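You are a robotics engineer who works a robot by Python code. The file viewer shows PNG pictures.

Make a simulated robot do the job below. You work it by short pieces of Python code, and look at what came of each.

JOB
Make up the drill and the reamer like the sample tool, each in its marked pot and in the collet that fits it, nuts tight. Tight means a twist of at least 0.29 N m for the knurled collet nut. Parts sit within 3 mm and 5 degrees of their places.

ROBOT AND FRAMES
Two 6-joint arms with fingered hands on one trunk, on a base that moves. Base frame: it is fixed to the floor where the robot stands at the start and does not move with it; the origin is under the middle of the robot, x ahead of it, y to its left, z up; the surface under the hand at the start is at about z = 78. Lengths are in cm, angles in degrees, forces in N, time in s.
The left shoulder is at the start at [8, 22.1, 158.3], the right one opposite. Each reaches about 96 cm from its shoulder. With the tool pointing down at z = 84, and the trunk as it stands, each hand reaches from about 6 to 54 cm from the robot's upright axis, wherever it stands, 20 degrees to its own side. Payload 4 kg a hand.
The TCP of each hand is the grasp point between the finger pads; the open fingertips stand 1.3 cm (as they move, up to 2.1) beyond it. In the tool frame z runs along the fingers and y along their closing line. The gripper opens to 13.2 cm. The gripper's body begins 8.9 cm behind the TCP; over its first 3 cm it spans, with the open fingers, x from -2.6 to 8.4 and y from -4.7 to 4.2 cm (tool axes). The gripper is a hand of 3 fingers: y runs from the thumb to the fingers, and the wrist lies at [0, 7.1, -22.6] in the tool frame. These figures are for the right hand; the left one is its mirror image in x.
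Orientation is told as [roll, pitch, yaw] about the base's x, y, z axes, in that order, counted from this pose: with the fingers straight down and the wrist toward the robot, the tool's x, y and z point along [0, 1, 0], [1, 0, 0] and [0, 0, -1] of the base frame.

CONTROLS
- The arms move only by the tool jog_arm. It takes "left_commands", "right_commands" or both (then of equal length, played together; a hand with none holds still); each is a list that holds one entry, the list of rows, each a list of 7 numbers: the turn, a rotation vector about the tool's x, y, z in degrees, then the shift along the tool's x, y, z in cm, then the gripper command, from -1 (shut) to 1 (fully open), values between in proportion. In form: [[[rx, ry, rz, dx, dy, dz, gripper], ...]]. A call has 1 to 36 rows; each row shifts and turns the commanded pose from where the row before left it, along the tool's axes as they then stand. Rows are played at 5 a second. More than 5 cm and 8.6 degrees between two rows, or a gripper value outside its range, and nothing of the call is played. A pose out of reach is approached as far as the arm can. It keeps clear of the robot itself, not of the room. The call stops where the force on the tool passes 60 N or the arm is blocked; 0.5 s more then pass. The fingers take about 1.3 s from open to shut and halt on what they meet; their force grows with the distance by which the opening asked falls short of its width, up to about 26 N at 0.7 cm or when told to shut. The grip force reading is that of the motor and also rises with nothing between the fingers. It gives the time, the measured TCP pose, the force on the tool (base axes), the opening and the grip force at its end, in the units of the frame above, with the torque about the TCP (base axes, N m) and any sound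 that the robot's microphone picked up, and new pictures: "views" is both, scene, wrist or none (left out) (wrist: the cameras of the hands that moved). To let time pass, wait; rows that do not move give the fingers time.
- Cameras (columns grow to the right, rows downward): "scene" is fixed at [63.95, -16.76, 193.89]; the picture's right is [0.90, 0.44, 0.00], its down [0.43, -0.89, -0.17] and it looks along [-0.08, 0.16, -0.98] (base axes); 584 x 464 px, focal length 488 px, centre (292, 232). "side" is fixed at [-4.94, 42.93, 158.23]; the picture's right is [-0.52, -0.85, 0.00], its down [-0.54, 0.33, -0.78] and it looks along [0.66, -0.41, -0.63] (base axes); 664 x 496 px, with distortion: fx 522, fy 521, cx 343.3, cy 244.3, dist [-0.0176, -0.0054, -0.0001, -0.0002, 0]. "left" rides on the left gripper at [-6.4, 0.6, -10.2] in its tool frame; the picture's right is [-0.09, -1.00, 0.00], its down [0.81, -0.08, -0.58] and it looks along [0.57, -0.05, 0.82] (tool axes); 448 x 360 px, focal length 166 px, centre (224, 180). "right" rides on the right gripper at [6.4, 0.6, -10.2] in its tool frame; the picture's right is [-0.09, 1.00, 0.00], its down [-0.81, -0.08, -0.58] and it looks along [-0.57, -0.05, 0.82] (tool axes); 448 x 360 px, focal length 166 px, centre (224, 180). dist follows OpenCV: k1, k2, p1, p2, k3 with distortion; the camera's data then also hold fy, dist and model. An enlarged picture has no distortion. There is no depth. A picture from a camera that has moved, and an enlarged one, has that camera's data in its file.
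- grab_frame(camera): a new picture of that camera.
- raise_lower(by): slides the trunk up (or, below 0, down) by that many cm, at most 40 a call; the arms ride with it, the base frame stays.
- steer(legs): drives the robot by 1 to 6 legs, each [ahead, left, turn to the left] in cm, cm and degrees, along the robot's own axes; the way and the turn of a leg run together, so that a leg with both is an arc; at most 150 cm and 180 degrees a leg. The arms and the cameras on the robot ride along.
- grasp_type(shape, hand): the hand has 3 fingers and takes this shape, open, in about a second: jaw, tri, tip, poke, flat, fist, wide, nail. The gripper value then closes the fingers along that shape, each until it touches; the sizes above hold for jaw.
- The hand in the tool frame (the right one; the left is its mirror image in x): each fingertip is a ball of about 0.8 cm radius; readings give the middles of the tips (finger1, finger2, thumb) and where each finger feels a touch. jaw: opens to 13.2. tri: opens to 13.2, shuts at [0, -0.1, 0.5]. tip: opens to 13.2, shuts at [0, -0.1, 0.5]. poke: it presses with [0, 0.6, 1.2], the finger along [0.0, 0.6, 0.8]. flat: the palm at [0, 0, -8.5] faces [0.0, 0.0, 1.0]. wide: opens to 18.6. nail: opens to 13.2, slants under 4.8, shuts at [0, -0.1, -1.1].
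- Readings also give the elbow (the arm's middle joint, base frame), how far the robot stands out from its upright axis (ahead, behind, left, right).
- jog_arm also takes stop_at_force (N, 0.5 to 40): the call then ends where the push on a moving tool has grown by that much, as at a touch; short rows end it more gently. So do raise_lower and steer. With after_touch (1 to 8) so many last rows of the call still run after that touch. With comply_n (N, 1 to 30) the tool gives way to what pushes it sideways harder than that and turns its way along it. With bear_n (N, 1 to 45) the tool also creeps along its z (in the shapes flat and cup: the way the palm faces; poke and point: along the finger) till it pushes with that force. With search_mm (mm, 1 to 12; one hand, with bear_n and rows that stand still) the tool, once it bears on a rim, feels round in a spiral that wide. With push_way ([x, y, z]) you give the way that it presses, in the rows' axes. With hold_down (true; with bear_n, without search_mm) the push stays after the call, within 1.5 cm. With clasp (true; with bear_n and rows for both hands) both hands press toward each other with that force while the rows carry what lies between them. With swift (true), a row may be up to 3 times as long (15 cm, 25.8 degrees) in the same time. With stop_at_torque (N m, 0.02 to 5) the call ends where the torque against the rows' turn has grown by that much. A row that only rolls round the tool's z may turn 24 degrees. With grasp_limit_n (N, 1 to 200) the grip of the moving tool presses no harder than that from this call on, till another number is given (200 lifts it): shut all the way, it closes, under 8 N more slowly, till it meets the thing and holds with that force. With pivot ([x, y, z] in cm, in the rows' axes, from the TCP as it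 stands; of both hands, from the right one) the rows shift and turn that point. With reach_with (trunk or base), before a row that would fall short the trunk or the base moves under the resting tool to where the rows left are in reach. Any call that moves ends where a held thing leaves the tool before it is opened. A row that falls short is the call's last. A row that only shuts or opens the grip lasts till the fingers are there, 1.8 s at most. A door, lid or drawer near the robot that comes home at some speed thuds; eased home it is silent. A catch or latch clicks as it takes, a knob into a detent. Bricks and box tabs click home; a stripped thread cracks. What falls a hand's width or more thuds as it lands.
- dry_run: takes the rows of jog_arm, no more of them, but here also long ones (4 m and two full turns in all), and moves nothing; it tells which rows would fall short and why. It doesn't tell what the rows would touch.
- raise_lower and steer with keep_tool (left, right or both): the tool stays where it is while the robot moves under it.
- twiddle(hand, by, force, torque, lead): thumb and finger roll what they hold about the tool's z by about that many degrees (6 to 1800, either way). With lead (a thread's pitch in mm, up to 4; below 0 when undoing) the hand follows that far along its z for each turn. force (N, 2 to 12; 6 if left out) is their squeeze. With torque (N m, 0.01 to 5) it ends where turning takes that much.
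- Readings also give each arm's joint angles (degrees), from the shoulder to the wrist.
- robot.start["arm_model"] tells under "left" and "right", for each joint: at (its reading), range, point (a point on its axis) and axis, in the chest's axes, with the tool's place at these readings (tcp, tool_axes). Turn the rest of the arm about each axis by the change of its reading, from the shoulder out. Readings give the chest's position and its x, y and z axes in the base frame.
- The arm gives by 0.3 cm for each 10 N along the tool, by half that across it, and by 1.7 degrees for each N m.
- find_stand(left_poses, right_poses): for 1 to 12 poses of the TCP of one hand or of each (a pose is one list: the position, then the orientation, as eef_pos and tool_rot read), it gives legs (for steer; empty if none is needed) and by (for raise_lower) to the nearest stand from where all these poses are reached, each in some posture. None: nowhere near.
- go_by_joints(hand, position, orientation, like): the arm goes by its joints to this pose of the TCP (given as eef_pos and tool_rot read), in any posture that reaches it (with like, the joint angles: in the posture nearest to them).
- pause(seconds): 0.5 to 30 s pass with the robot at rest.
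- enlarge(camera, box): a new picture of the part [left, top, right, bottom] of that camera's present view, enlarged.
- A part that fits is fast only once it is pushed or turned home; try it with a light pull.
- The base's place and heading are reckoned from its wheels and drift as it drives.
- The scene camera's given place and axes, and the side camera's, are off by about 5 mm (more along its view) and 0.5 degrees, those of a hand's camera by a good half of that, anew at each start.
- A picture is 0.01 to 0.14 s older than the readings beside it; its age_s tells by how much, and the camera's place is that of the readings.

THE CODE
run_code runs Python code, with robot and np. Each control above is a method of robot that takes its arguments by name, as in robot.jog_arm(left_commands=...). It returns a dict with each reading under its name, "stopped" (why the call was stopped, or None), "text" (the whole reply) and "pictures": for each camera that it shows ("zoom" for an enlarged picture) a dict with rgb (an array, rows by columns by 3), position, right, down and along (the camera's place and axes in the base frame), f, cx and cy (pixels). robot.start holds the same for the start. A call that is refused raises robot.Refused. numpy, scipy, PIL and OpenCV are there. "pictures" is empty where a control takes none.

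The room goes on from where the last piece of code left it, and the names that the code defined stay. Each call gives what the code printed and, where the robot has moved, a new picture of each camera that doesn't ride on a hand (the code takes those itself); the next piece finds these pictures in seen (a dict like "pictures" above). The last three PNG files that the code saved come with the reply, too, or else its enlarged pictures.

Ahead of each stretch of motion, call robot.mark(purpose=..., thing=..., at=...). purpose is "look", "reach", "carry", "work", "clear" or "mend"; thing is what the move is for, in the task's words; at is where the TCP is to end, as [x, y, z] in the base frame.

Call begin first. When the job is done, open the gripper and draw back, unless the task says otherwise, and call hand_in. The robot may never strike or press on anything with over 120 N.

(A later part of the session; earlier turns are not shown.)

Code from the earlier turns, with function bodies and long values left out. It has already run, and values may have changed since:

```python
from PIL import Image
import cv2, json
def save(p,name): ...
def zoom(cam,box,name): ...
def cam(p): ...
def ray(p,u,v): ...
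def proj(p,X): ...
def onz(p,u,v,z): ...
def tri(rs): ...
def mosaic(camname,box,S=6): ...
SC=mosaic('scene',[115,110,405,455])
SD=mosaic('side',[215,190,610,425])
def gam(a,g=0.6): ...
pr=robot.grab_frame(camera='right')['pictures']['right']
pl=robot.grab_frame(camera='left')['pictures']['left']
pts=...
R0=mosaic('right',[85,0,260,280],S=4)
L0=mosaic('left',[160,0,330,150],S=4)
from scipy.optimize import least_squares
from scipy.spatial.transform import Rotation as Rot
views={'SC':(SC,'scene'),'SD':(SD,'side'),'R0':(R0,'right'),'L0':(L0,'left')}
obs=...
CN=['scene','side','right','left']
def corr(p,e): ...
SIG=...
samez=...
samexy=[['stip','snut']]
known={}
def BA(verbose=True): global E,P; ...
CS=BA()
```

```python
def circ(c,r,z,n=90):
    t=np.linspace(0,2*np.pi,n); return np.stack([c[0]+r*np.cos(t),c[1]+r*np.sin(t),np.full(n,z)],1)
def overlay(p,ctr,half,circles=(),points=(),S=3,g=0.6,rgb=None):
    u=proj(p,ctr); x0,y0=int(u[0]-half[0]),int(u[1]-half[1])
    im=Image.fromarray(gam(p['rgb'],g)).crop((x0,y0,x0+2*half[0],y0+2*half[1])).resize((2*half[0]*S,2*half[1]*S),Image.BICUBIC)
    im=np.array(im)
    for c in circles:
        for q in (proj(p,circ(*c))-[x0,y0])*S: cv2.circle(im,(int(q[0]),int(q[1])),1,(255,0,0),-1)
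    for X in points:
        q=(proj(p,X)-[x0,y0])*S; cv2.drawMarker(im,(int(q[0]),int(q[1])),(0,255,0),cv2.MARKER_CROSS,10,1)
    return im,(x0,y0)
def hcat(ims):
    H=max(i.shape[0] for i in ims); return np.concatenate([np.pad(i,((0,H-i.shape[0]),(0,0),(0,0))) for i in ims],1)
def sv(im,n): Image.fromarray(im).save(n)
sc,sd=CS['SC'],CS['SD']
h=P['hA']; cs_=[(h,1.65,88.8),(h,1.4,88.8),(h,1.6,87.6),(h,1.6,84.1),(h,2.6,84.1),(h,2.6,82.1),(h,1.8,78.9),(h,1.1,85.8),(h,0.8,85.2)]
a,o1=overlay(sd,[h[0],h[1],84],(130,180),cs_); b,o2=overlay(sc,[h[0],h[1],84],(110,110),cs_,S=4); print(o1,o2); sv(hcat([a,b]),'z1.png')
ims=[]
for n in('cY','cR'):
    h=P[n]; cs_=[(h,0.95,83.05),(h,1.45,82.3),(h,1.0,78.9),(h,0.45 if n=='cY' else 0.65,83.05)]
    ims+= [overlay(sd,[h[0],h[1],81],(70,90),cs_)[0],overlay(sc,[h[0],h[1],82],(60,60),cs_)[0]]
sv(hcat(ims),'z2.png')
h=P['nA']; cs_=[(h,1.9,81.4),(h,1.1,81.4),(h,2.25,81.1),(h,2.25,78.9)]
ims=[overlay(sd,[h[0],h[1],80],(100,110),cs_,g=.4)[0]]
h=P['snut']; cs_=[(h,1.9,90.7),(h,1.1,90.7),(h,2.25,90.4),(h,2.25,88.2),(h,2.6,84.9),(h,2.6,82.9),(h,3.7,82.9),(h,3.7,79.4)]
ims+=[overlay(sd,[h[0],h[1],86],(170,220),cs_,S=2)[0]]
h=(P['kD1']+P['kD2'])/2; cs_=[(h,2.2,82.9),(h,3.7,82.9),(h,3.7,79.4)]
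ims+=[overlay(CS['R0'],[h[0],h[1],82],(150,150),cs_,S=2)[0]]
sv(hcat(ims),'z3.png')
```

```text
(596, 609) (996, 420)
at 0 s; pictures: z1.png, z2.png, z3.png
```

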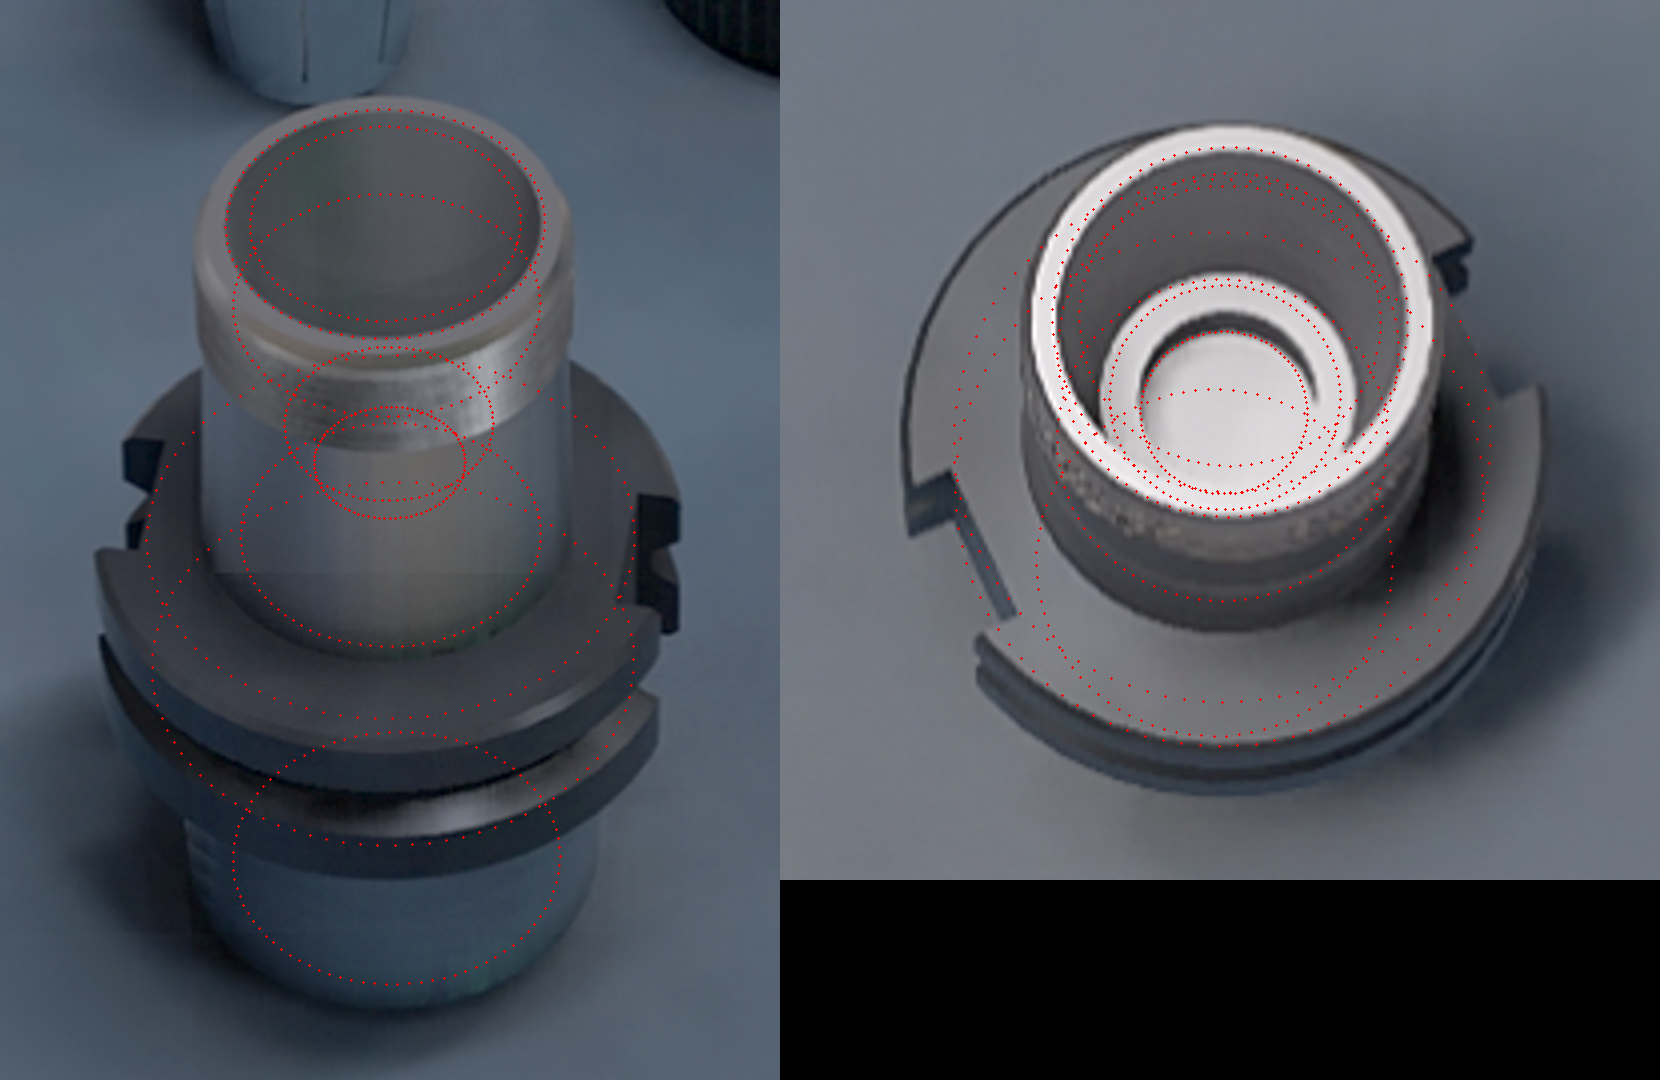

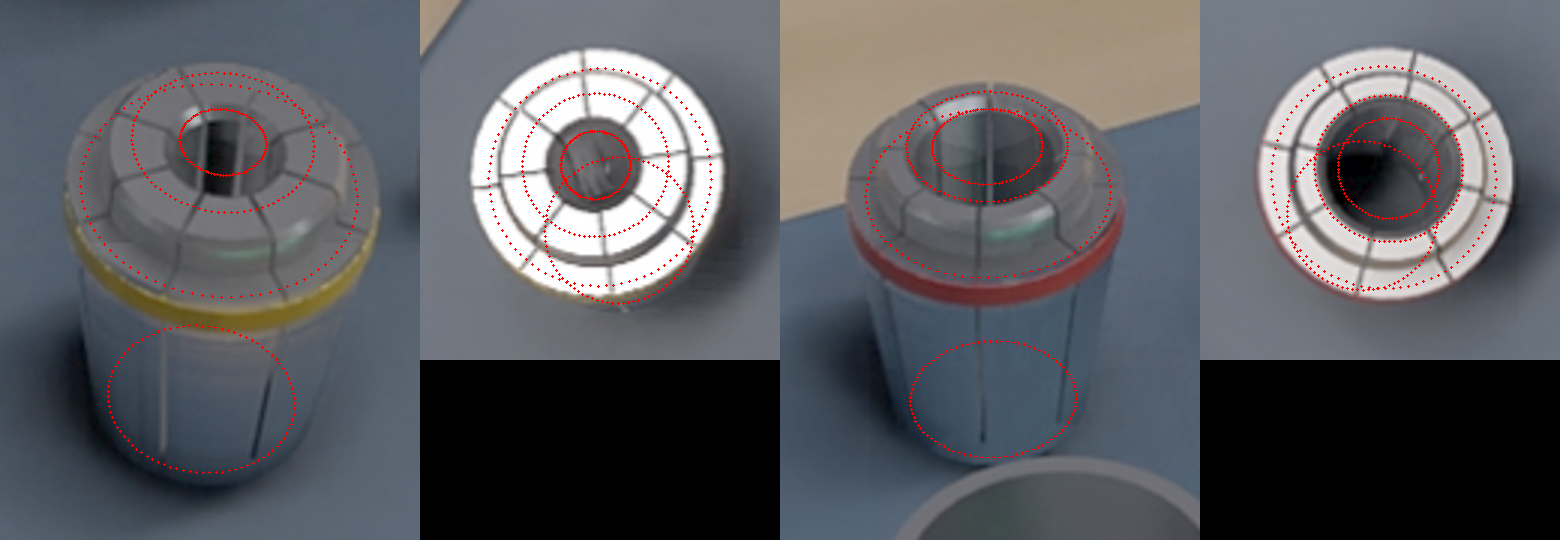

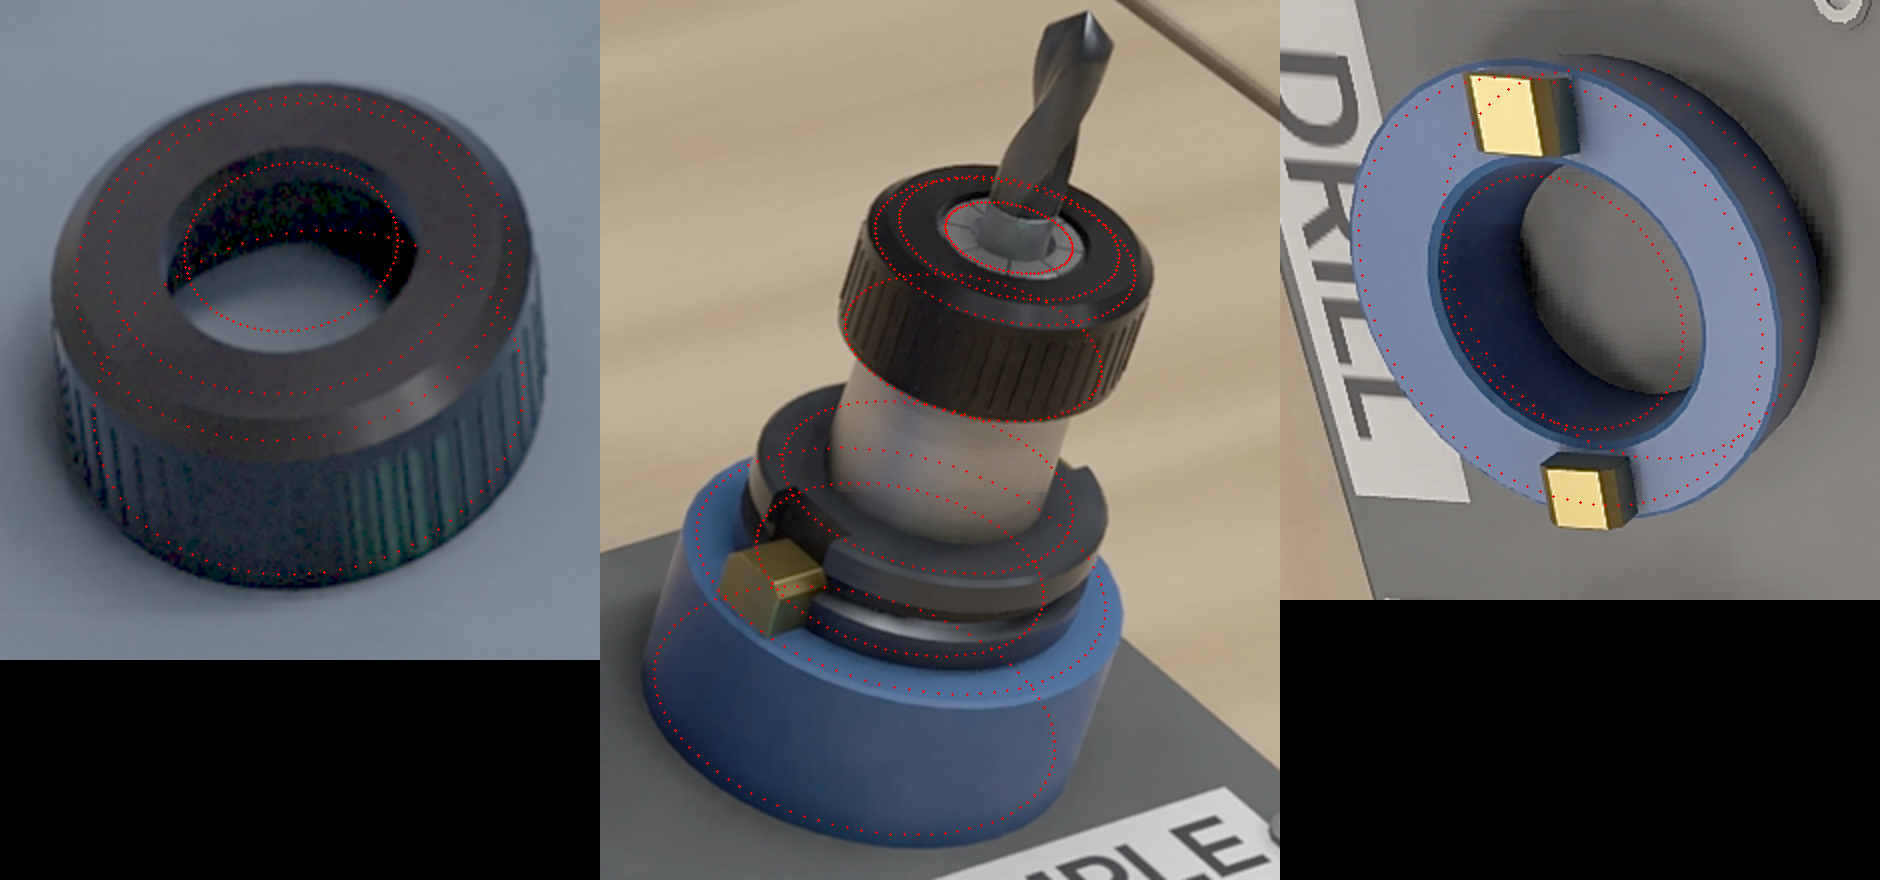

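```python
AM=robot.start['arm_model']; st=robot.start
R0T=np.array([[0,1,0],[1,0,0],[0,0,-1]],float).T
def Rof(rpy): return Rot.from_euler('xyz',rpy,degrees=True).as_matrix()@R0T
def rpyof(R): return Rot.from_matrix(R@R0T.T).as_euler('xyz',degrees=True)
def rod(a,t):
    K=np.array([[0,-a[2],a[1]],[a[2],0,-a[0]],[-a[1],a[0],0]]); return np.eye(3)+np.sin(t)*K+(1-np.cos(t))*K@K
JI=[0,1,3,4,5,6]
def fk(hand,q,chest=None,full=False):
    m=AM[hand]; R=np.eye(3); t=np.zeros(3); ps=[];ax=[]
    for j in JI:
        a=np.array(m['axis'][j]);a=a/np.linalg.norm(a); p=np.array(m['point'][j])
        ps.append(R@p+t); ax.append(R@a)
        Rj=rod(a,np.radians(q[j]-m['at'][j])); t=R@(p-Rj@p)+t; R=R@Rj
    C=np.array(st['chest axes']).T; c=np.array(st['chest position']) if chest is None else np.array(chest)
    X=C@(R@np.array(m['tcp'])+t)+c; RT=C@R@np.array(m['tool_axes']).T
    if full: return X,RT,np.array(ps)@C.T+c,np.array(ax)@C.T
    return X,RT
def ik(hand,X,R,q0,chest=None):
    q=np.array(q0,float)
    for it in range(60):
        x,r,ps,ax=fk(hand,q,chest,True)
        e=np.concatenate([np.array(X)-x,20*Rot.from_matrix(R@r.T).as_rotvec()])
        if np.linalg.norm(e)<0.02: return q,True
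        J=np.concatenate([np.cross(ax,x-ps),20*ax],1).T
        dq=np.degrees(np.linalg.solve(J.T@J+0.5*np.eye(6),J.T@e)); dq*=min(1,15/np.abs(dq).max()); q[JI]+=dq
    return q,False
def margin(hand,q):
    r=np.array(AM[hand]['range'])[JI]; return np.minimum(q[JI]-r[:,0],r[:,1]-q[JI]).min()
q0=np.array(st['right_joint angles']); print(fk('right',q0), st['right_eef_pos'])
potD=(P['kD1']+P['kD2'])/2; potR=(P['kR1']+P['kR2'])/2; print(potD,potR)
T={'hA':[*P['hA'][:2],87.5],'hB':[*P['hB'][:2],87.5],'cY':[*P['cY'][:2],83],'cR':[*P['cR'][:2],83],'nA':[*P['nA'][:2],81.5],'nB':[*P['nB'][:2],81.5],'dr':[*P['drill'][:2],89],'re':[*P['ream'][:2],90],'pD':[*potD[:2],89],'pDh':[*potD[:2],104],'pR':[*potR[:2],89],'pRh':[*potR[:2],104]}
yaws=list(range(-150,151,30))
for dz in(0,-10,-20,-30):
    ch=np.array(st['chest position'])+[0,0,dz]; print('dz',dz,yaws)
    for n,X in T.items():
        out={}
        for sg in(1,-1):
            q=q0.copy()
            for y in range(0,151,30):
                q2,ok=ik('right',X,Rof([0,0,sg*y]),q,ch)
                if ok: q=q2
                out[sg*y]=int(margin('right',q2)) if ok else -99
        print('  ',n.ljust(4),' '.join('%4d'%out[y] for y in yaws))
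```

```text
(array([ 63.17, -25.12, 100.95]), array([[-0.,  1.,  0.],
       [ 1.,  0., -0.],
       [-0.,  0., -1.]])) [63.37, -25.03, 100.57]
[ 51.98 -22.14  83.98] [ 50.05 -34.48  83.98]
dz 0 [-150, -120, -90, -60, -30, 0, 30, 60, 90, 120, 150]
   hA    -15   41   31  -99  -99  -99  -99  -99  -99  -99   25
   hB      6   52   47   32   18  -99  -99  -99   27   38   56
   cY    -12   46   53   40   25  -99  -99  -99   21   38   52
   cR    -99  -99  -99  -99  -99  -99  -99  -99  -99  -99  -99
   nA    -99  -99  -99  -99  -99  -99  -99  -99  -99  -99  -99
   nB    -99  -99  -99  -99  -99  -99  -99  -99  -99  -99  -99
   dr    -99  -99  -99  -99  -99  -99  -99  -99  -99  -99  -99
   re    -99  -99  -99  -99  -99  -99  -99  -99  -99  -99  -99
   pD     40   46   28   14    6    4    6   14   28   46   40
   pDh    27   26    8   -7  -19  -24  -19   -7    8   26   27
   pR     55   36   20    9    4    4   10   21   38   56   15
   pRh    34   16    0  -15  -23  -23  -14    0   18   35    8
dz -10 [-150, -120, -90, -60, -30, 0, 30, 60, 90, 120, 150]
   hA    -13   28   43   27   15  -99  -99  -99   13   24   39
   hB      2   40   32   15    1   -6   -7   -3    8   23   41
   cY    -10   33   42   24    9    0   -4   -1    7   22   40
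   cR      4   25  -99  -99  -99  -99  -99  -99  -99  -99  -99
   nA    -34   27  -99  -99  -99  -99  -99  -99  -99  -99  -99
   nB     12   41   17  -99  -99  -99  -99  -99  -99  -99   37
   dr    -99  -99  -99  -99  -99  -99  -99  -99  -99  -99  -99
   re     -9   27  -99  -99  -99  -99  -99  -99  -99  -99  -99
   pD     31   33   14    0  -12  -16  -12   -1   14   33   31
   pDh    21   13   -2  -19  -33  -40  -33  -19   -2   13   21
   pR     41   22    5   -7  -15  -15   -6    7   24   42   10
   pRh    20    4  -12  -27  -38  -38  -26  -10    6   21    5
dz -20 [-150, -120, -90, -60, -30, 0, 30, 60, 90, 120, 150]
   hA    -12   22   30   14    0  -11  -15  -13   -3   10   26
   hB      0   32   19    2  -12  -23  -25  -18   -5   11   28
   cY    -10   26   29   11   -5  -17  -22  -18   -6    9   26
   cR      1   39   38   18  -99  -99  -99  -99  -99   31   45
   nA    -25   16   49   35  -99  -99  -99  -99  -99  -99   38
   nB      7   43   33   18  -99  -99  -99  -99   16   29   44
   dr    -15   28  -99  -99  -99  -99  -99  -99  -99  -99  -99
   re     -9   28   40  -99  -99  -99  -99  -99  -99  -99   39
   pD     24   19    2  -13  -27  -32  -27  -13    2   19   24
   pDh    10    0  -12  -28  -44  -54  -44  -28  -12    0   10
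   pR     27   10   -6  -21  -31  -30  -20   -5   12   28    7
   pRh     5   -6  -21  -37  -51  -50  -35  -19   -5    6    2
dz -30 [-150, -120, -90, -60, -30, 0, 30, 60, 90, 120, 150]
   hA    -11   17   18    3  -12  -25  -31  -27  -15    0   14
   hB     -1   21    8   -7  -23  -36  -40  -30  -15    0   14
   cY     -9   20   15    0  -17  -31  -38  -32  -18   -2   14
   cR      0   31   25   11    1  -99  -99  -99    4   17   31
   nA    -22   12   35   21    8  -99  -99  -99    3   10   24
   nB      4   34   20    4   -7  -14  -15   -9    1   16   31
   dr    -14   21   34  -99  -99  -99  -99  -99  -99  -99   24
   re     -8   22   27   15  -99  -99  -99  -99  -99   14   26
   pD     17    7   -8  -24  -39  -47  -39  -24   -8    7   18
   pDh  -125 -119 -109  -96  -81  -66  -81  -96 -109 -119 -125
   pR     12   -1  -17  -33  -45  -44  -31  -15    0   14    4
   pRh  -122 -114 -102  -88  -72  -55  -40  -26  -14   -6   -2
at 0 s; pictures: none, as the robot has not moved
```

```python
def evalstand(bx,by,hd,dz,verbose=False):
    Rz=Rot.from_euler('z',-hd,degrees=True).as_matrix(); ch=np.array(st['chest position'])+[0,0,dz]
    ms={}
    for n,X in T.items():
        Xb=Rz@(np.array(X)-[bx,by,0]); az=np.degrees(np.arctan2(Xb[1]+22.1,Xb[0]-8))
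        q=QS.copy(); q[0]=-az; best=[]
        for dy in(-120,-135,-150):
            q2,ok=ik('right',Xb,Rof([0,0,az+dy]),q,ch)
            if ok: q=q2
            best.append((int(margin('right',q2)) if ok else -99,int(az+dy+hd)))
        ms[n]=max(best)
    if verbose: print(ms)
    return min(v[0] for v in ms.values())
q=q0.copy()
for y in range(0,-131,-26): q,ok=ik('right',[58,-22,92],Rof([0,0,y]),q,np.array(st['chest position'])+[0,0,-10])
QS=q.copy(); print(QS)
for b in [(0,0,0),(0,10,0),(0,15,0),(0,20,0),(0,25,0),(0,15,10)]:
    print(b,[ (dz,evalstand(*b,dz)) for dz in(-6,-9,-12,-15,-18)])
evalstand(0,0,0,-16,True); evalstand(0,20,0,-9,True)
zz=zoom('side',[0,200,250,450],'z1.png'); zz=zoom('scene',[330,0,584,210],'z2.png')
```

```text
[  6.58  11.71   0.    88.17  33.35 -77.45 122.6 ]
(0, 0, 0) [(-6, -99), (-9, -99), (-12, -99), (-15, -99), (-18, -99)]
(0, 10, 0) [(-6, -99), (-9, 21), (-12, 19), (-15, 18), (-18, 14)]
(0, 15, 0) [(-6, 24), (-9, 23), (-12, 20), (-15, 18), (-18, 15)]
(0, 20, 0) [(-6, 28), (-9, 24), (-12, 20), (-15, 18), (-18, 16)]
(0, 25, 0) [(-6, 29), (-9, 25), (-12, 21), (-15, 18), (-18, 17)]
(0, 15, 10) [(-6, 26), (-9, 22), (-12, 19), (-15, 17), (-18, 13)]
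{'hA': (41, -101), 'hB': (37, -112), 'cY': (42, -103), 'cR': (45, -111), 'nA': (42, -92), 'nB': (52, -116), 'dr': (-99, -84), 're': (40, -104), 'pD': (33, -135), 'pDh': (17, -150), 'pR': (33, -151), 'pRh': (17, -166)}
{'hA': (46, -121), 'hB': (45, -136), 'cY': (50, -129), 'cR': (45, -130), 'nA': (57, -109), 'nB': (48, -136), 'dr': (41, -115), 're': (51, -120), 'pD': (44, -159), 'pDh': (24, -159), 'pR': (47, -172), 'pRh': (26, -172)}
at 0 s; pictures: z1.png, z2.png
```

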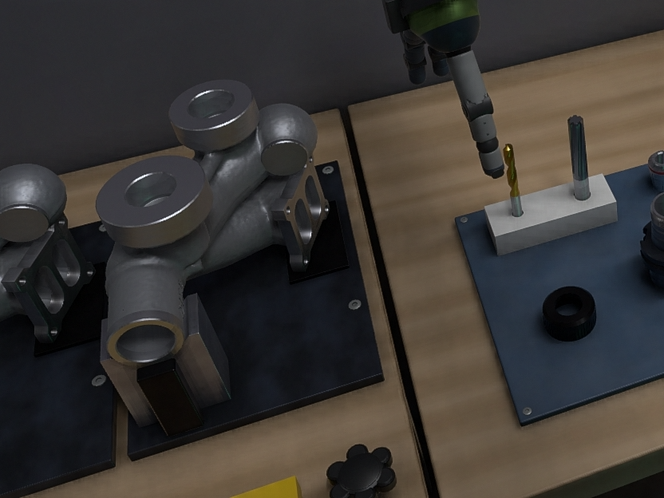

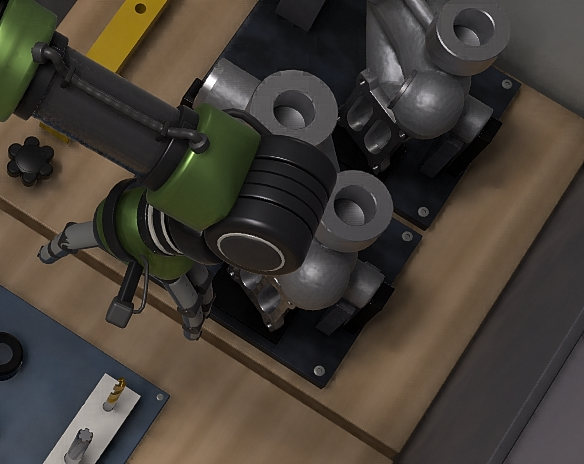

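```python
za=corr(zoom('side',[0,200,250,450],'z1.png'),E['side']); zb=corr(zoom('scene',[330,0,584,210],'z2.png'),E['scene'])
print(tri([ray(za,152,186),ray(zb,292,110)]),tri([ray(za,212,103),ray(zb,352,205)]))
print('table edge',onz(sc,1000,0,78.3),onz(sc,600,560,78.3),onz(sc,280,1000,78.3))
print('base front',[onz(sc,*u,z) for u in((690,440),(600,560),(300,980)) for z in (15,25)])
for b in [(0,18,0),(4,15,0),(4,20,0),(7,15,0),(7,20,0),(0,24,0),(4,24,0)]:
    print(b,[ (dz,evalstand(*b,dz)) for dz in(0,-3,-6)])
evalstand(5,20,0,0,True)
f_=robot.grab_frame(camera='left')['pictures']['left']
print(robot.find_stand(right_poses=[[*T['dr'],0,0,-120],[*T['nA'],0,0,-115],[*T['cR'],0,0,-125],[*T['pDh'],0,0,-150],[*T['pRh'],0,0,-160]])['text'])
```

```text
(array([70.99, 49.2 , 98.04]), [0.08, 0.08]) (array([79.92, 42.58, 97.9 ]), [0.05, 0.05])
table edge [39.77 28.76 78.3 ] [35.52 -0.04 78.3 ] [ 32.18 -21.44  78.3 ]
base front [array([21.54, 18.36, 15.  ]), array([23.92, 16.41, 25.  ]), array([19.93,  8.96, 15.  ]), array([22.39,  7.54, 25.  ]), array([ 15.3 , -22.49,  15.  ]), array([ 18.02, -22.16,  25.  ])]
(0, 18, 0) [(0, -99), (-3, -99), (-6, 27)]
(4, 15, 0) [(0, -99), (-3, 30), (-6, 26)]
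(4, 20, 0) [(0, 27), (-3, 30), (-6, 26)]
(7, 15, 0) [(0, 34), (-3, 29), (-6, 25)]
(7, 20, 0) [(0, 34), (-3, 30), (-6, 25)]
(0, 24, 0) [(0, -99), (-3, 22), (-6, 29)]
(4, 24, 0) [(0, 29), (-3, 31), (-6, 27)]
{'hA': (58, -120), 'hB': (57, -136), 'cY': (56, -129), 'cR': (33, -144), 'nA': (49, -121), 'nB': (36, -151), 'dr': (36, -128), 're': (48, -119), 'pD': (56, -162), 'pDh': (34, -162), 'pR': (58, -176), 'pRh': (36, -176)}
legs: [[15.0, 15.0, 0.0]]
by: -10.0
at 0 s; pictures: scene, side, z1.png, z2.png
```

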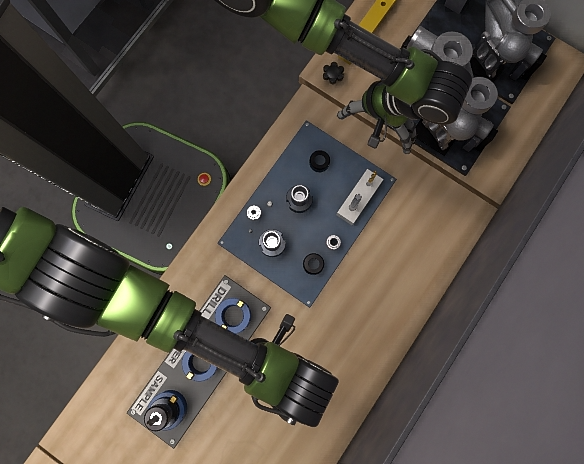

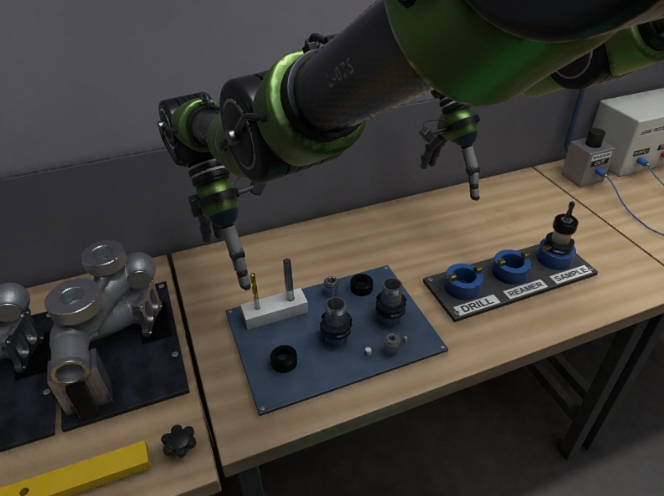

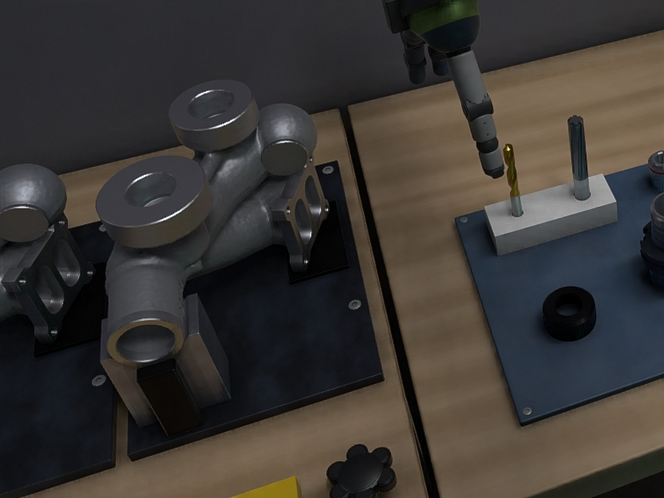

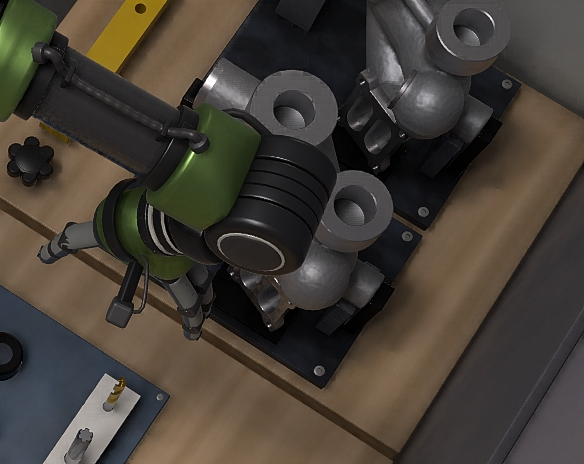

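```python
def rectify(p,c,z,half=4.0,N=640,g=0.6):
    # plan view, x to the right, y up
    s=np.linspace(-half,half,N); X,Y=np.meshgrid(c[0]+s,c[1]-s)
    uv=proj(p,np.stack([X,Y,np.full_like(X,z)],-1).reshape(-1,3)).reshape(N,N,2).astype(np.float32)-0.5
    return cv2.remap(gam(p['rgb'],g),uv[...,0],uv[...,1],cv2.INTER_CUBIC)
def drawrect(im,half,radii=(),ang=None,w=0.8):
    N=im.shape[0]; k=(N-1)/(2*half); c=(N-1)/2
    for r in radii:
        for t in np.linspace(0,2*np.pi,72,endpoint=False): cv2.circle(im,(int(round(c+k*r*np.cos(t))),int(round(c+k*r*np.sin(t)))),1,(255,0,0),-1)
    if ang is not None:
        d=np.array([np.cos(np.radians(ang)),-np.sin(np.radians(ang))]); n=np.array([-d[1],d[0]])
        for s in(-w,w):
            for t in np.arange(-4,4,0.15):
                q=c+k*(d*t+n*s); cv2.circle(im,(int(round(q[0])),int(round(q[1]))),1,(0,255,0),-1)
    return im
ims=[drawrect(rectify(sc,P[n],84.2),4,(3.15,2.65),51) for n in('hA','hB')]
ims2=[drawrect(rectify(sd,P[n],84.2,g=.4),4,(3.15,2.65),51) for n in('hA','hB')]
sv(np.concatenate([hcat(ims),hcat(ims2)],0),'z1.png')
sv(hcat([drawrect(rectify(sc,potD,82.8,4.5),4.5,(4,2.45),80.8,.65),drawrect(rectify(CS['R0'],potD,82.8,4.5),4.5,(4,2.45),80.8,.65)]),'z2.png')
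```

```text
at 0 s; pictures: z1.png, z2.png
```

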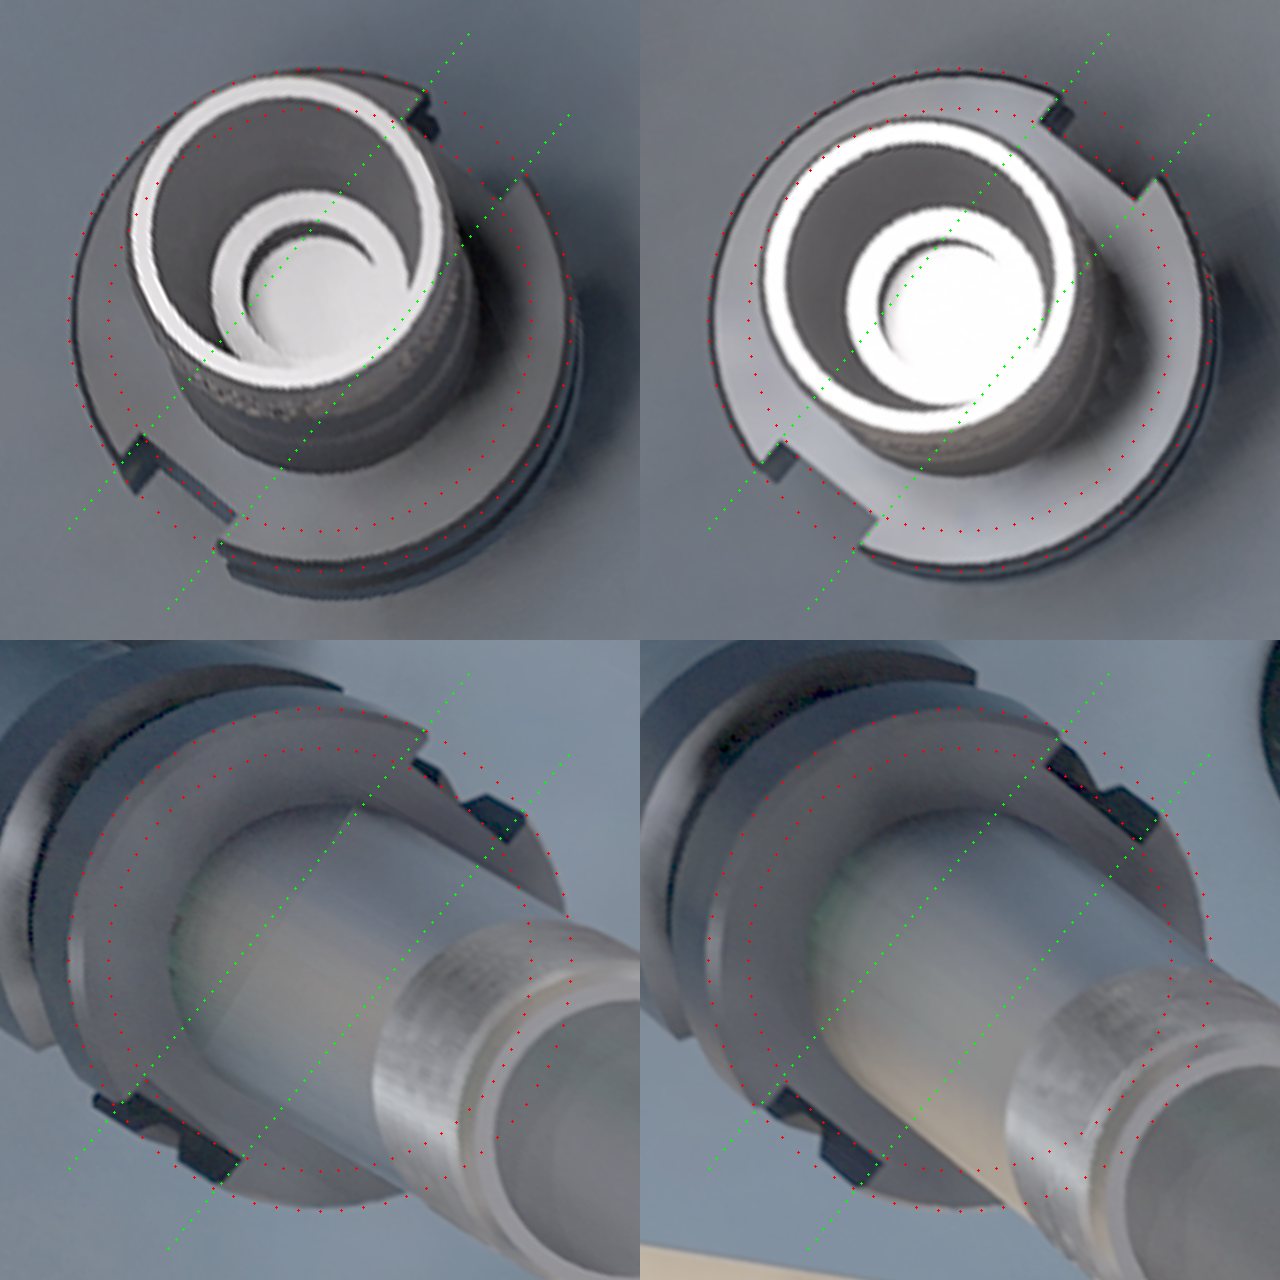

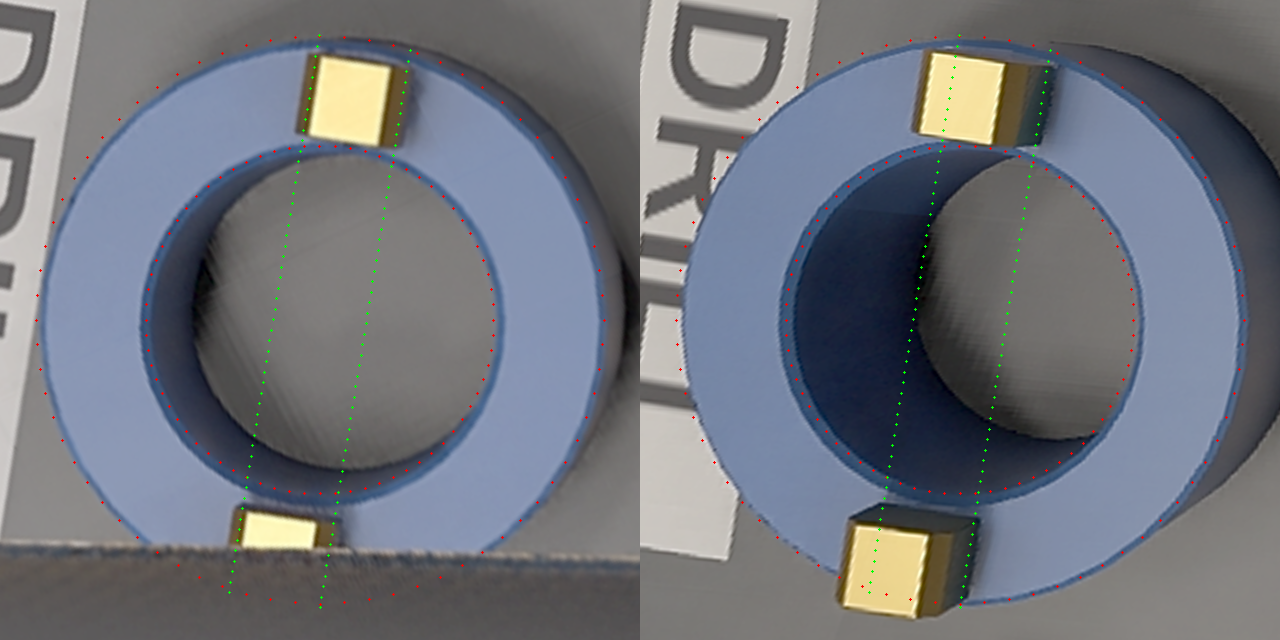

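```python
from scipy.spatial.transform import Slerp
from scipy.interpolate import PchipInterpolator
last=dict(robot.start); GR={'right':1.0,'left':1.0}
def pose(h='right'): return np.array(last[h+'_eef_pos'],float),np.array(last[h+'_tool_rot'],float)
def g_of(w,wmax=13.2): return float(np.clip(2*w/wmax-1,-1,1))
def plan(wps,h='right',n=None,vmax=4.0,wmax=7.5,start=None,g0=None):
    # wps: list of (xyz, rpy or yaw, grip or None); a smooth eased path through them
    p0,r0=pose(h) if start is None else start
    Ps=[np.array(p0,float)];Rs=[np.array(r0,float)];Gs=[GR[h] if g0 is None else g0]
    for p,r,g in wps:
        r=np.array([0,0,r],float) if np.isscalar(r) else np.array(r,float)
        r[2]=Rs[-1][2]+((r[2]-Rs[-1][2]+180)%360-180)
        Ps.append(np.array(p,float));Rs.append(r);Gs.append(Gs[-1] if g is None else g)
    Ps,Rs,Gs=map(np.array,(Ps,Rs,Gs))
    d=np.maximum(np.maximum(np.linalg.norm(np.diff(Ps,axis=0),axis=1)/vmax,np.linalg.norm(np.diff(Rs,axis=0),axis=1)/wmax),0.3)
    s=np.concatenate([[0],np.cumsum(d)]); f=PchipInterpolator(s,np.c_[Ps,Rs,Gs])
    N=n or max(2,int(np.ceil(s[-1]))+1)
    while True:
        w=np.ones(N)
        if N>=4: w[0]=0.5; w[-1]=0.35; w[-2]=0.75
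        t=np.concatenate([[0],np.cumsum(w)])/w.sum()*s[-1]; Q=f(t); rows=[]
        for a,b in zip(Q[:-1],Q[1:]):
            Ra,Rb=Rof(a[3:6]),Rof(b[3:6])
            rows.append([*np.degrees(Rot.from_matrix(Ra.T@Rb).as_rotvec()),*(Ra.T@(b[:3]-a[:3])),float(np.clip(b[6],-1,1))])
        A=np.array(rows)
        if n or (np.linalg.norm(A[:,:3],axis=1).max()<min(8.5,wmax*1.13) and np.linalg.norm(A[:,3:6],axis=1).max()<min(4.9,vmax*1.2)): break
        N+=1
    return [[float(v) for v in r] for r in rows],Q
def show(r,h='right'):
    print('t',r.get('clock'),'stop',r['stopped'],'|',*[f"{k}={r.get(h+'_'+k)}" for k in('eef_pos','tool_rot','force','ft_torque','opening','grip_force','joint angles')])
    ex=[l for l in r['text'].split('\n') if not any(l.startswith(s) for s in('left_','right_','clock','trunk','robot x','stands','chest'))]
    ex+=[l for l in r['text'].split('\n') if l.startswith(h+'_') and not any(k in l for k in('eef_pos','tool_rot','_force:','ft_torque','opening','joint angles','elbow','shape'))]
    print('   ',ex, 'chest z',r.get('chest position',[0,0,0])[2])
def jog(rows,h='right',**kw):
    global last
    r=robot.jog_arm(**{h+'_commands':[rows]},**kw); last=r; GR[h]=rows[-1][6]; show(r,h); return r
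rr,Qr=plan([([55,-23,101],-60,0.6),([46.5,-20.5,99],-155,0.15)])
rl,Ql=plan([([57,27,111],[0,-28,0],1.0)],h='left',n=len(rr))
print(len(rr)); 
print(ik('left',[57,27,111],Rof([0,-28,0]),st['left_joint angles']))
q=q0.copy()
for a in Qr: q,ok=ik('right',a[:3],Rof(a[3:6]),q); print(a[:6],q,ok)
print(robot.dry_run(right_commands=[rr],left_commands=[rl])['text'])
```

```text
22
(array([   6.41,   13.42,    0.  ,  102.34,   -1.68, -127.67,   -7.3 ]), True)
[ 63.37 -25.03 100.57   0.1    0.2    0.  ] [   2.66   49.39    0.     23.39   -1.78 -112.93   -2.79] True
[ 62.77 -24.89 100.63   0.09   0.18  -3.76] [   2.99   45.95    0.     30.22    0.64 -116.34    0.82] True
[ 61.6  -24.62 100.74   0.07   0.15 -11.29] [   3.66   41.04    0.     39.61    5.76 -120.41    8.72] True
[ 60.46 -24.35 100.83   0.06   0.11 -18.81] [   4.35   37.13    0.     46.79   11.07 -122.63   17.15] True
[ 59.35 -24.09 100.9    0.04   0.08 -26.33] [   5.04   33.63    0.     52.98   16.34 -123.6    25.8 ] True
[ 58.28 -23.83 100.94   0.03   0.05 -33.86] [   5.72   30.38    0.     58.53   21.37 -123.54   34.45] True
[ 57.27 -23.58 100.97   0.01   0.03 -41.38] [   6.38   27.3     0.     63.58   25.98 -122.58   42.9 ] True
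[ 56.3  -23.34 100.99   0.01   0.01 -48.91] [   7.01   24.36    0.     68.26   30.02 -120.86   51.01] True
[ 55.4  -23.11 101.     0.     0.   -56.43] [   7.59   21.53    0.     72.59   33.42 -118.49   58.7 ] True
[ 54.56 -22.88 101.     0.     0.   -63.96] [   8.1    18.8     0.     76.63   36.14 -115.57   65.98] True
[ 53.75 -22.66 100.97   0.     0.   -71.48] [   8.53   16.08    0.     80.48   38.2  -112.2    72.87] True
[ 52.95 -22.44 100.91   0.     0.   -79.  ] [   8.86   13.37    0.     84.13   39.6  -108.45   79.43] True
[ 52.17 -22.23 100.82   0.     0.   -86.53] [   9.07   10.69    0.     87.57   40.37 -104.37   85.72] True
[ 51.41 -22.02 100.71   0.     0.   -94.05] [   9.14    8.04    0.     90.79   40.56 -100.01   91.84] True
[  50.69  -21.81  100.58    0.      0.   -101.58] [  9.05   5.44   0.    93.78  40.17 -95.44  97.87] True
[  49.99  -21.61  100.42    0.      0.   -109.1 ] [  8.78   2.92   0.    96.52  39.23 -90.68 103.94] True
[  49.32  -21.41  100.24    0.      0.   -116.63] [  8.3    0.48   0.    99.    37.73 -85.8  110.14] True
[  48.68  -21.22  100.04    0.      0.   -124.15] [  7.61  -1.83   0.   101.2   35.63 -80.87 116.62] True
[  48.09  -21.04   99.81    0.      0.   -131.67] [  6.69  -3.99   0.   103.11  32.88 -75.96 123.5 ] True
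[  47.53  -20.86   99.57    0.      0.   -139.2 ] [  5.53  -5.97   0.   104.71  29.42 -71.19 130.96] True
[  47.02  -20.68   99.31    0.      0.   -146.72] [  4.13  -7.73   0.   106.    25.16 -66.72 139.12] True
[  46.66  -20.56   99.1     0.      0.   -152.37] [  2.94  -8.88   0.   106.75  21.4  -63.68 145.79] True
[  46.5  -20.5   99.     0.     0.  -155. ] [  2.35  -9.37   0.   107.04  19.47 -62.37 149.08] True
left hand would fall short: row 2, 3, 4, 5, 6, 7, 8, 9, 10, 11, 12, 13, 14, 15, 16, 17, 18, 19, 20, 21 (row 2: joint 5 at its end (1 is at the shoulder); short by 0.6 cm and 1.0 degrees; no clear posture reaches the last pose from here; it does with the base -14.1 cm ahead and 14.1 to the left; it does with the tool turned by [0.0, -15.0, 0.0] degrees about the base axes; with reach_with the robot looks for a place from which the rows are in reach)
right hand would fall short: row 1, 2, 3, 4, 5, 6, 7, 8, 9, 10, 11, 12 (row 1: joint 5 at its end (1 is at the shoulder); short by 0.6 cm and 3.0 degrees; another posture of the arm reaches the last pose; with reach_with the robot looks for a place from which the rows are in reach)
left fingertips at the last pose, as now bent (base frame): [[63.5, 25.9, 114.2], [63.5, 28.3, 114.2], [50.3, 27.1, 107.3]]
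right fingertips at the last pose, as now bent (base frame): [[40.1, -24.7, 98.6], [39.0, -22.6, 98.6], [53.0, -17.3, 98.7]]
at 0 s; pictures: scene, side
```

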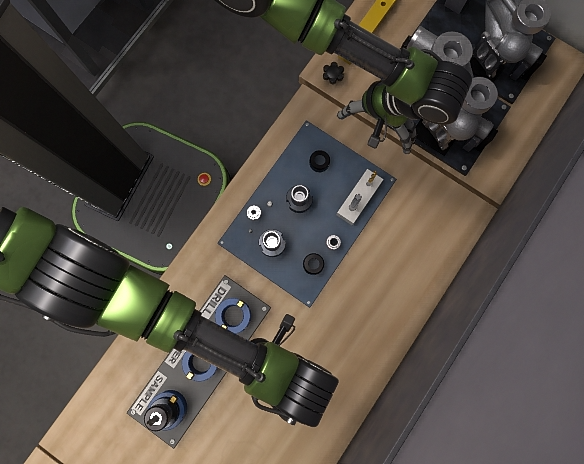

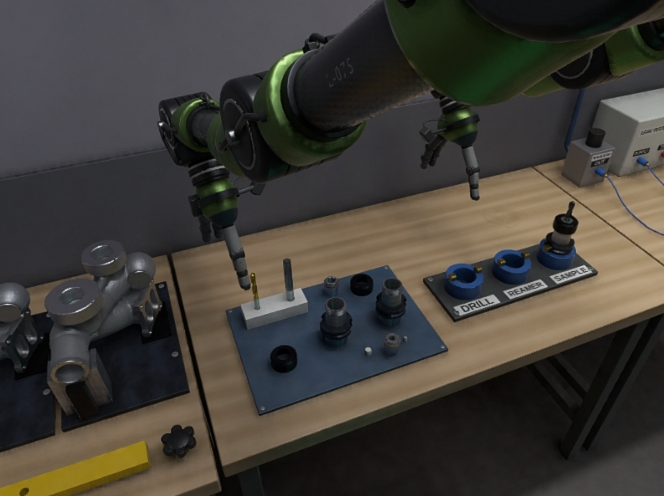

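```python
def jointrows(h,qa,qb,N,ga,gb,bump=None):
    w=np.ones(N); w[0]=.5; w[-1]=.35; w[-2]=.75; t=np.concatenate([[0],np.cumsum(w)])/w.sum()
    Q=[np.array(qa)+(np.array(qb)-qa)*s+(0 if bump is None else np.array(bump)*np.sin(np.pi*s)) for s in t]
    Xs=[fk(h,q,last['chest position']) for q in Q]; rows=[]
    for (xa,Ra),(xb,Rb),s in zip(Xs[:-1],Xs[1:],t[1:]):
        rows.append([float(v) for v in(*np.degrees(Rot.from_matrix(Ra.T@Rb).as_rotvec()),*(Ra.T@(xb-xa)),ga+(gb-ga)*s)])
    return rows,Xs
qR=q.copy()
rr,Xs=jointrows('right',q0,qR,23,1,0.15)
for x,R in Xs[::2]: print(x,rpyof(R), min((x+R@[0,s*8,1.3])[2] for s in(-1,1)).round(1))
print(np.linalg.norm(np.array(rr)[:,:3],axis=1).max())
ql0=np.array(st['left_joint angles'])
for qL in ([8,25,0,75,-1.5,-108,-2.3],[10,5,0,100,-1.5,-108,-2.3],[10,-5,0,112,-1.5,-108,-2.3]):
    x,R=fk('left',qL); print(qL,x,rpyof(R),[(x+R@[0,s*7.5,0.5]) for s in(-1,1)])
```

```text
[ 63.17 -25.12 100.95] [-0.02 -0.25  0.08] 99.6
[ 63.81 -26.18  99.34] [-4.79 -5.77 -8.33] 97.2
[ 64.05 -27.5   97.78] [ -8.69 -13.49 -20.16] 94.7
[ 63.54 -28.62  96.74] [ -9.65 -20.8  -33.24] 92.7
[ 62.32 -29.4   96.08] [ -7.66 -26.74 -48.08] 91.3
[ 60.47 -29.75  95.66] [ -3.18 -30.32 -64.71] 90.5
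[ 58.18 -29.59  95.42] [  2.5  -30.8  -82.32] 90.2
[ 55.64 -28.85  95.35] [  7.49 -28.05 -99.53] 90.5
[ 53.05 -27.52  95.52] [  10.25  -22.65 -115.25] 91.3
[ 50.59 -25.65  96.05] [  10.04  -15.56 -129.31] 92.7
[ 48.41 -23.31  97.11] [   6.73   -7.8  -142.15] 94.7
[ 46.79 -20.99  98.62] [   1.35   -1.23 -152.88] 97.1
7.9916841788028705
[8, 25, 0, 75, -1.5, -108, -2.3] [ 67.05  30.53 105.33] [  1.37 -31.94   5.26] [array([ 60.97,  29.99, 100.93]), array([ 73.65,  31.15, 108.87])]
[10, 5, 0, 100, -1.5, -108, -2.3] [ 56.28  30.75 104.27] [  1.66 -36.93   7.09] [array([50.63, 30.06, 99.37]), array([ 62.53,  31.54, 108.38])]
[10, -5, 0, 112, -1.5, -108, -2.3] [ 50.41  29.71 105.09] [  1.79 -38.93   7.01] [array([44.93, 29.05, 99.99]), array([ 56.51,  30.48, 109.41])]
at 0 s; pictures: none, as the robot has not moved
```

```python
rr,Qr=plan([([61,-24.6,99.8],[-3,-8,-14],0.9),([55,-23,99],[0,-10,-58],0.6),([46.5,-20.5,99],-155,0.15)])
q=q0.copy(); mm=[]
for a in Qr: q,ok=ik('right',a[:3],Rof(a[3:6]),q); mm.append(round(q[5]))
print(mm,len(rr))
qL=[8,18,0,92,-1.5,-108,-2.3]
rl,Xs=jointrows('left',ql0,qL,len(rr),1,1,bump=[0,0,0,0,0,3,0])
for x,R in Xs[::3]: print(x,rpyof(R), min((x+R@[0,s*8,1.3])[2] for s in(-1,1)).round(1))
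print(robot.dry_run(right_commands=[rr],left_commands=[rl])['text'])
```

```text
[-113, -117, -119, -119, -119, -118, -117, -115, -113, -111, -108, -105, -102, -99, -96, -92, -88, -85, -80, -76, -72, -67, -64, -62] 23
[ 63.27  24.37 100.88] [-0.02 -0.07  0.06] 99.6
[ 64.99  25.1  100.81] [ 0.19 -5.98  0.67] 98.7
[ 66.67  26.01 101.23] [  0.46 -12.88   1.38] 98.2
[ 67.84  26.93 102.17] [  0.73 -19.37   2.06] 98.3
[ 68.39  27.83 103.56] [  1.02 -25.34   2.73] 99.0
[ 68.32  28.68 105.3 ] [  1.3  -30.74   3.39] 100.1
[ 67.66  29.45 107.34] [  1.59 -35.67   4.03] 101.6
[ 66.48  30.15 109.63] [  1.89 -40.27   4.66] 103.5
right hand would fall short: row 1, 2, 3, 4, 5, 6, 7, 8, 9, 10, 11, 12, 14 (row 1: joint 5 at its end (1 is at the shoulder); short by 0.5 cm and 3.0 degrees; another posture of the arm reaches the last pose; with reach_with the robot looks for a place from which the rows are in reach)
left fingertips at the last pose, as now bent (base frame): [[72.0, 29.8, 114.9], [71.7, 32.1, 115.0], [60.7, 30.0, 105.1]]
right fingertips at the last pose, as now bent (base frame): [[40.0, -24.7, 98.5], [39.0, -22.5, 98.5], [53.0, -17.3, 98.7]]
at 0 s; pictures: scene, side
```

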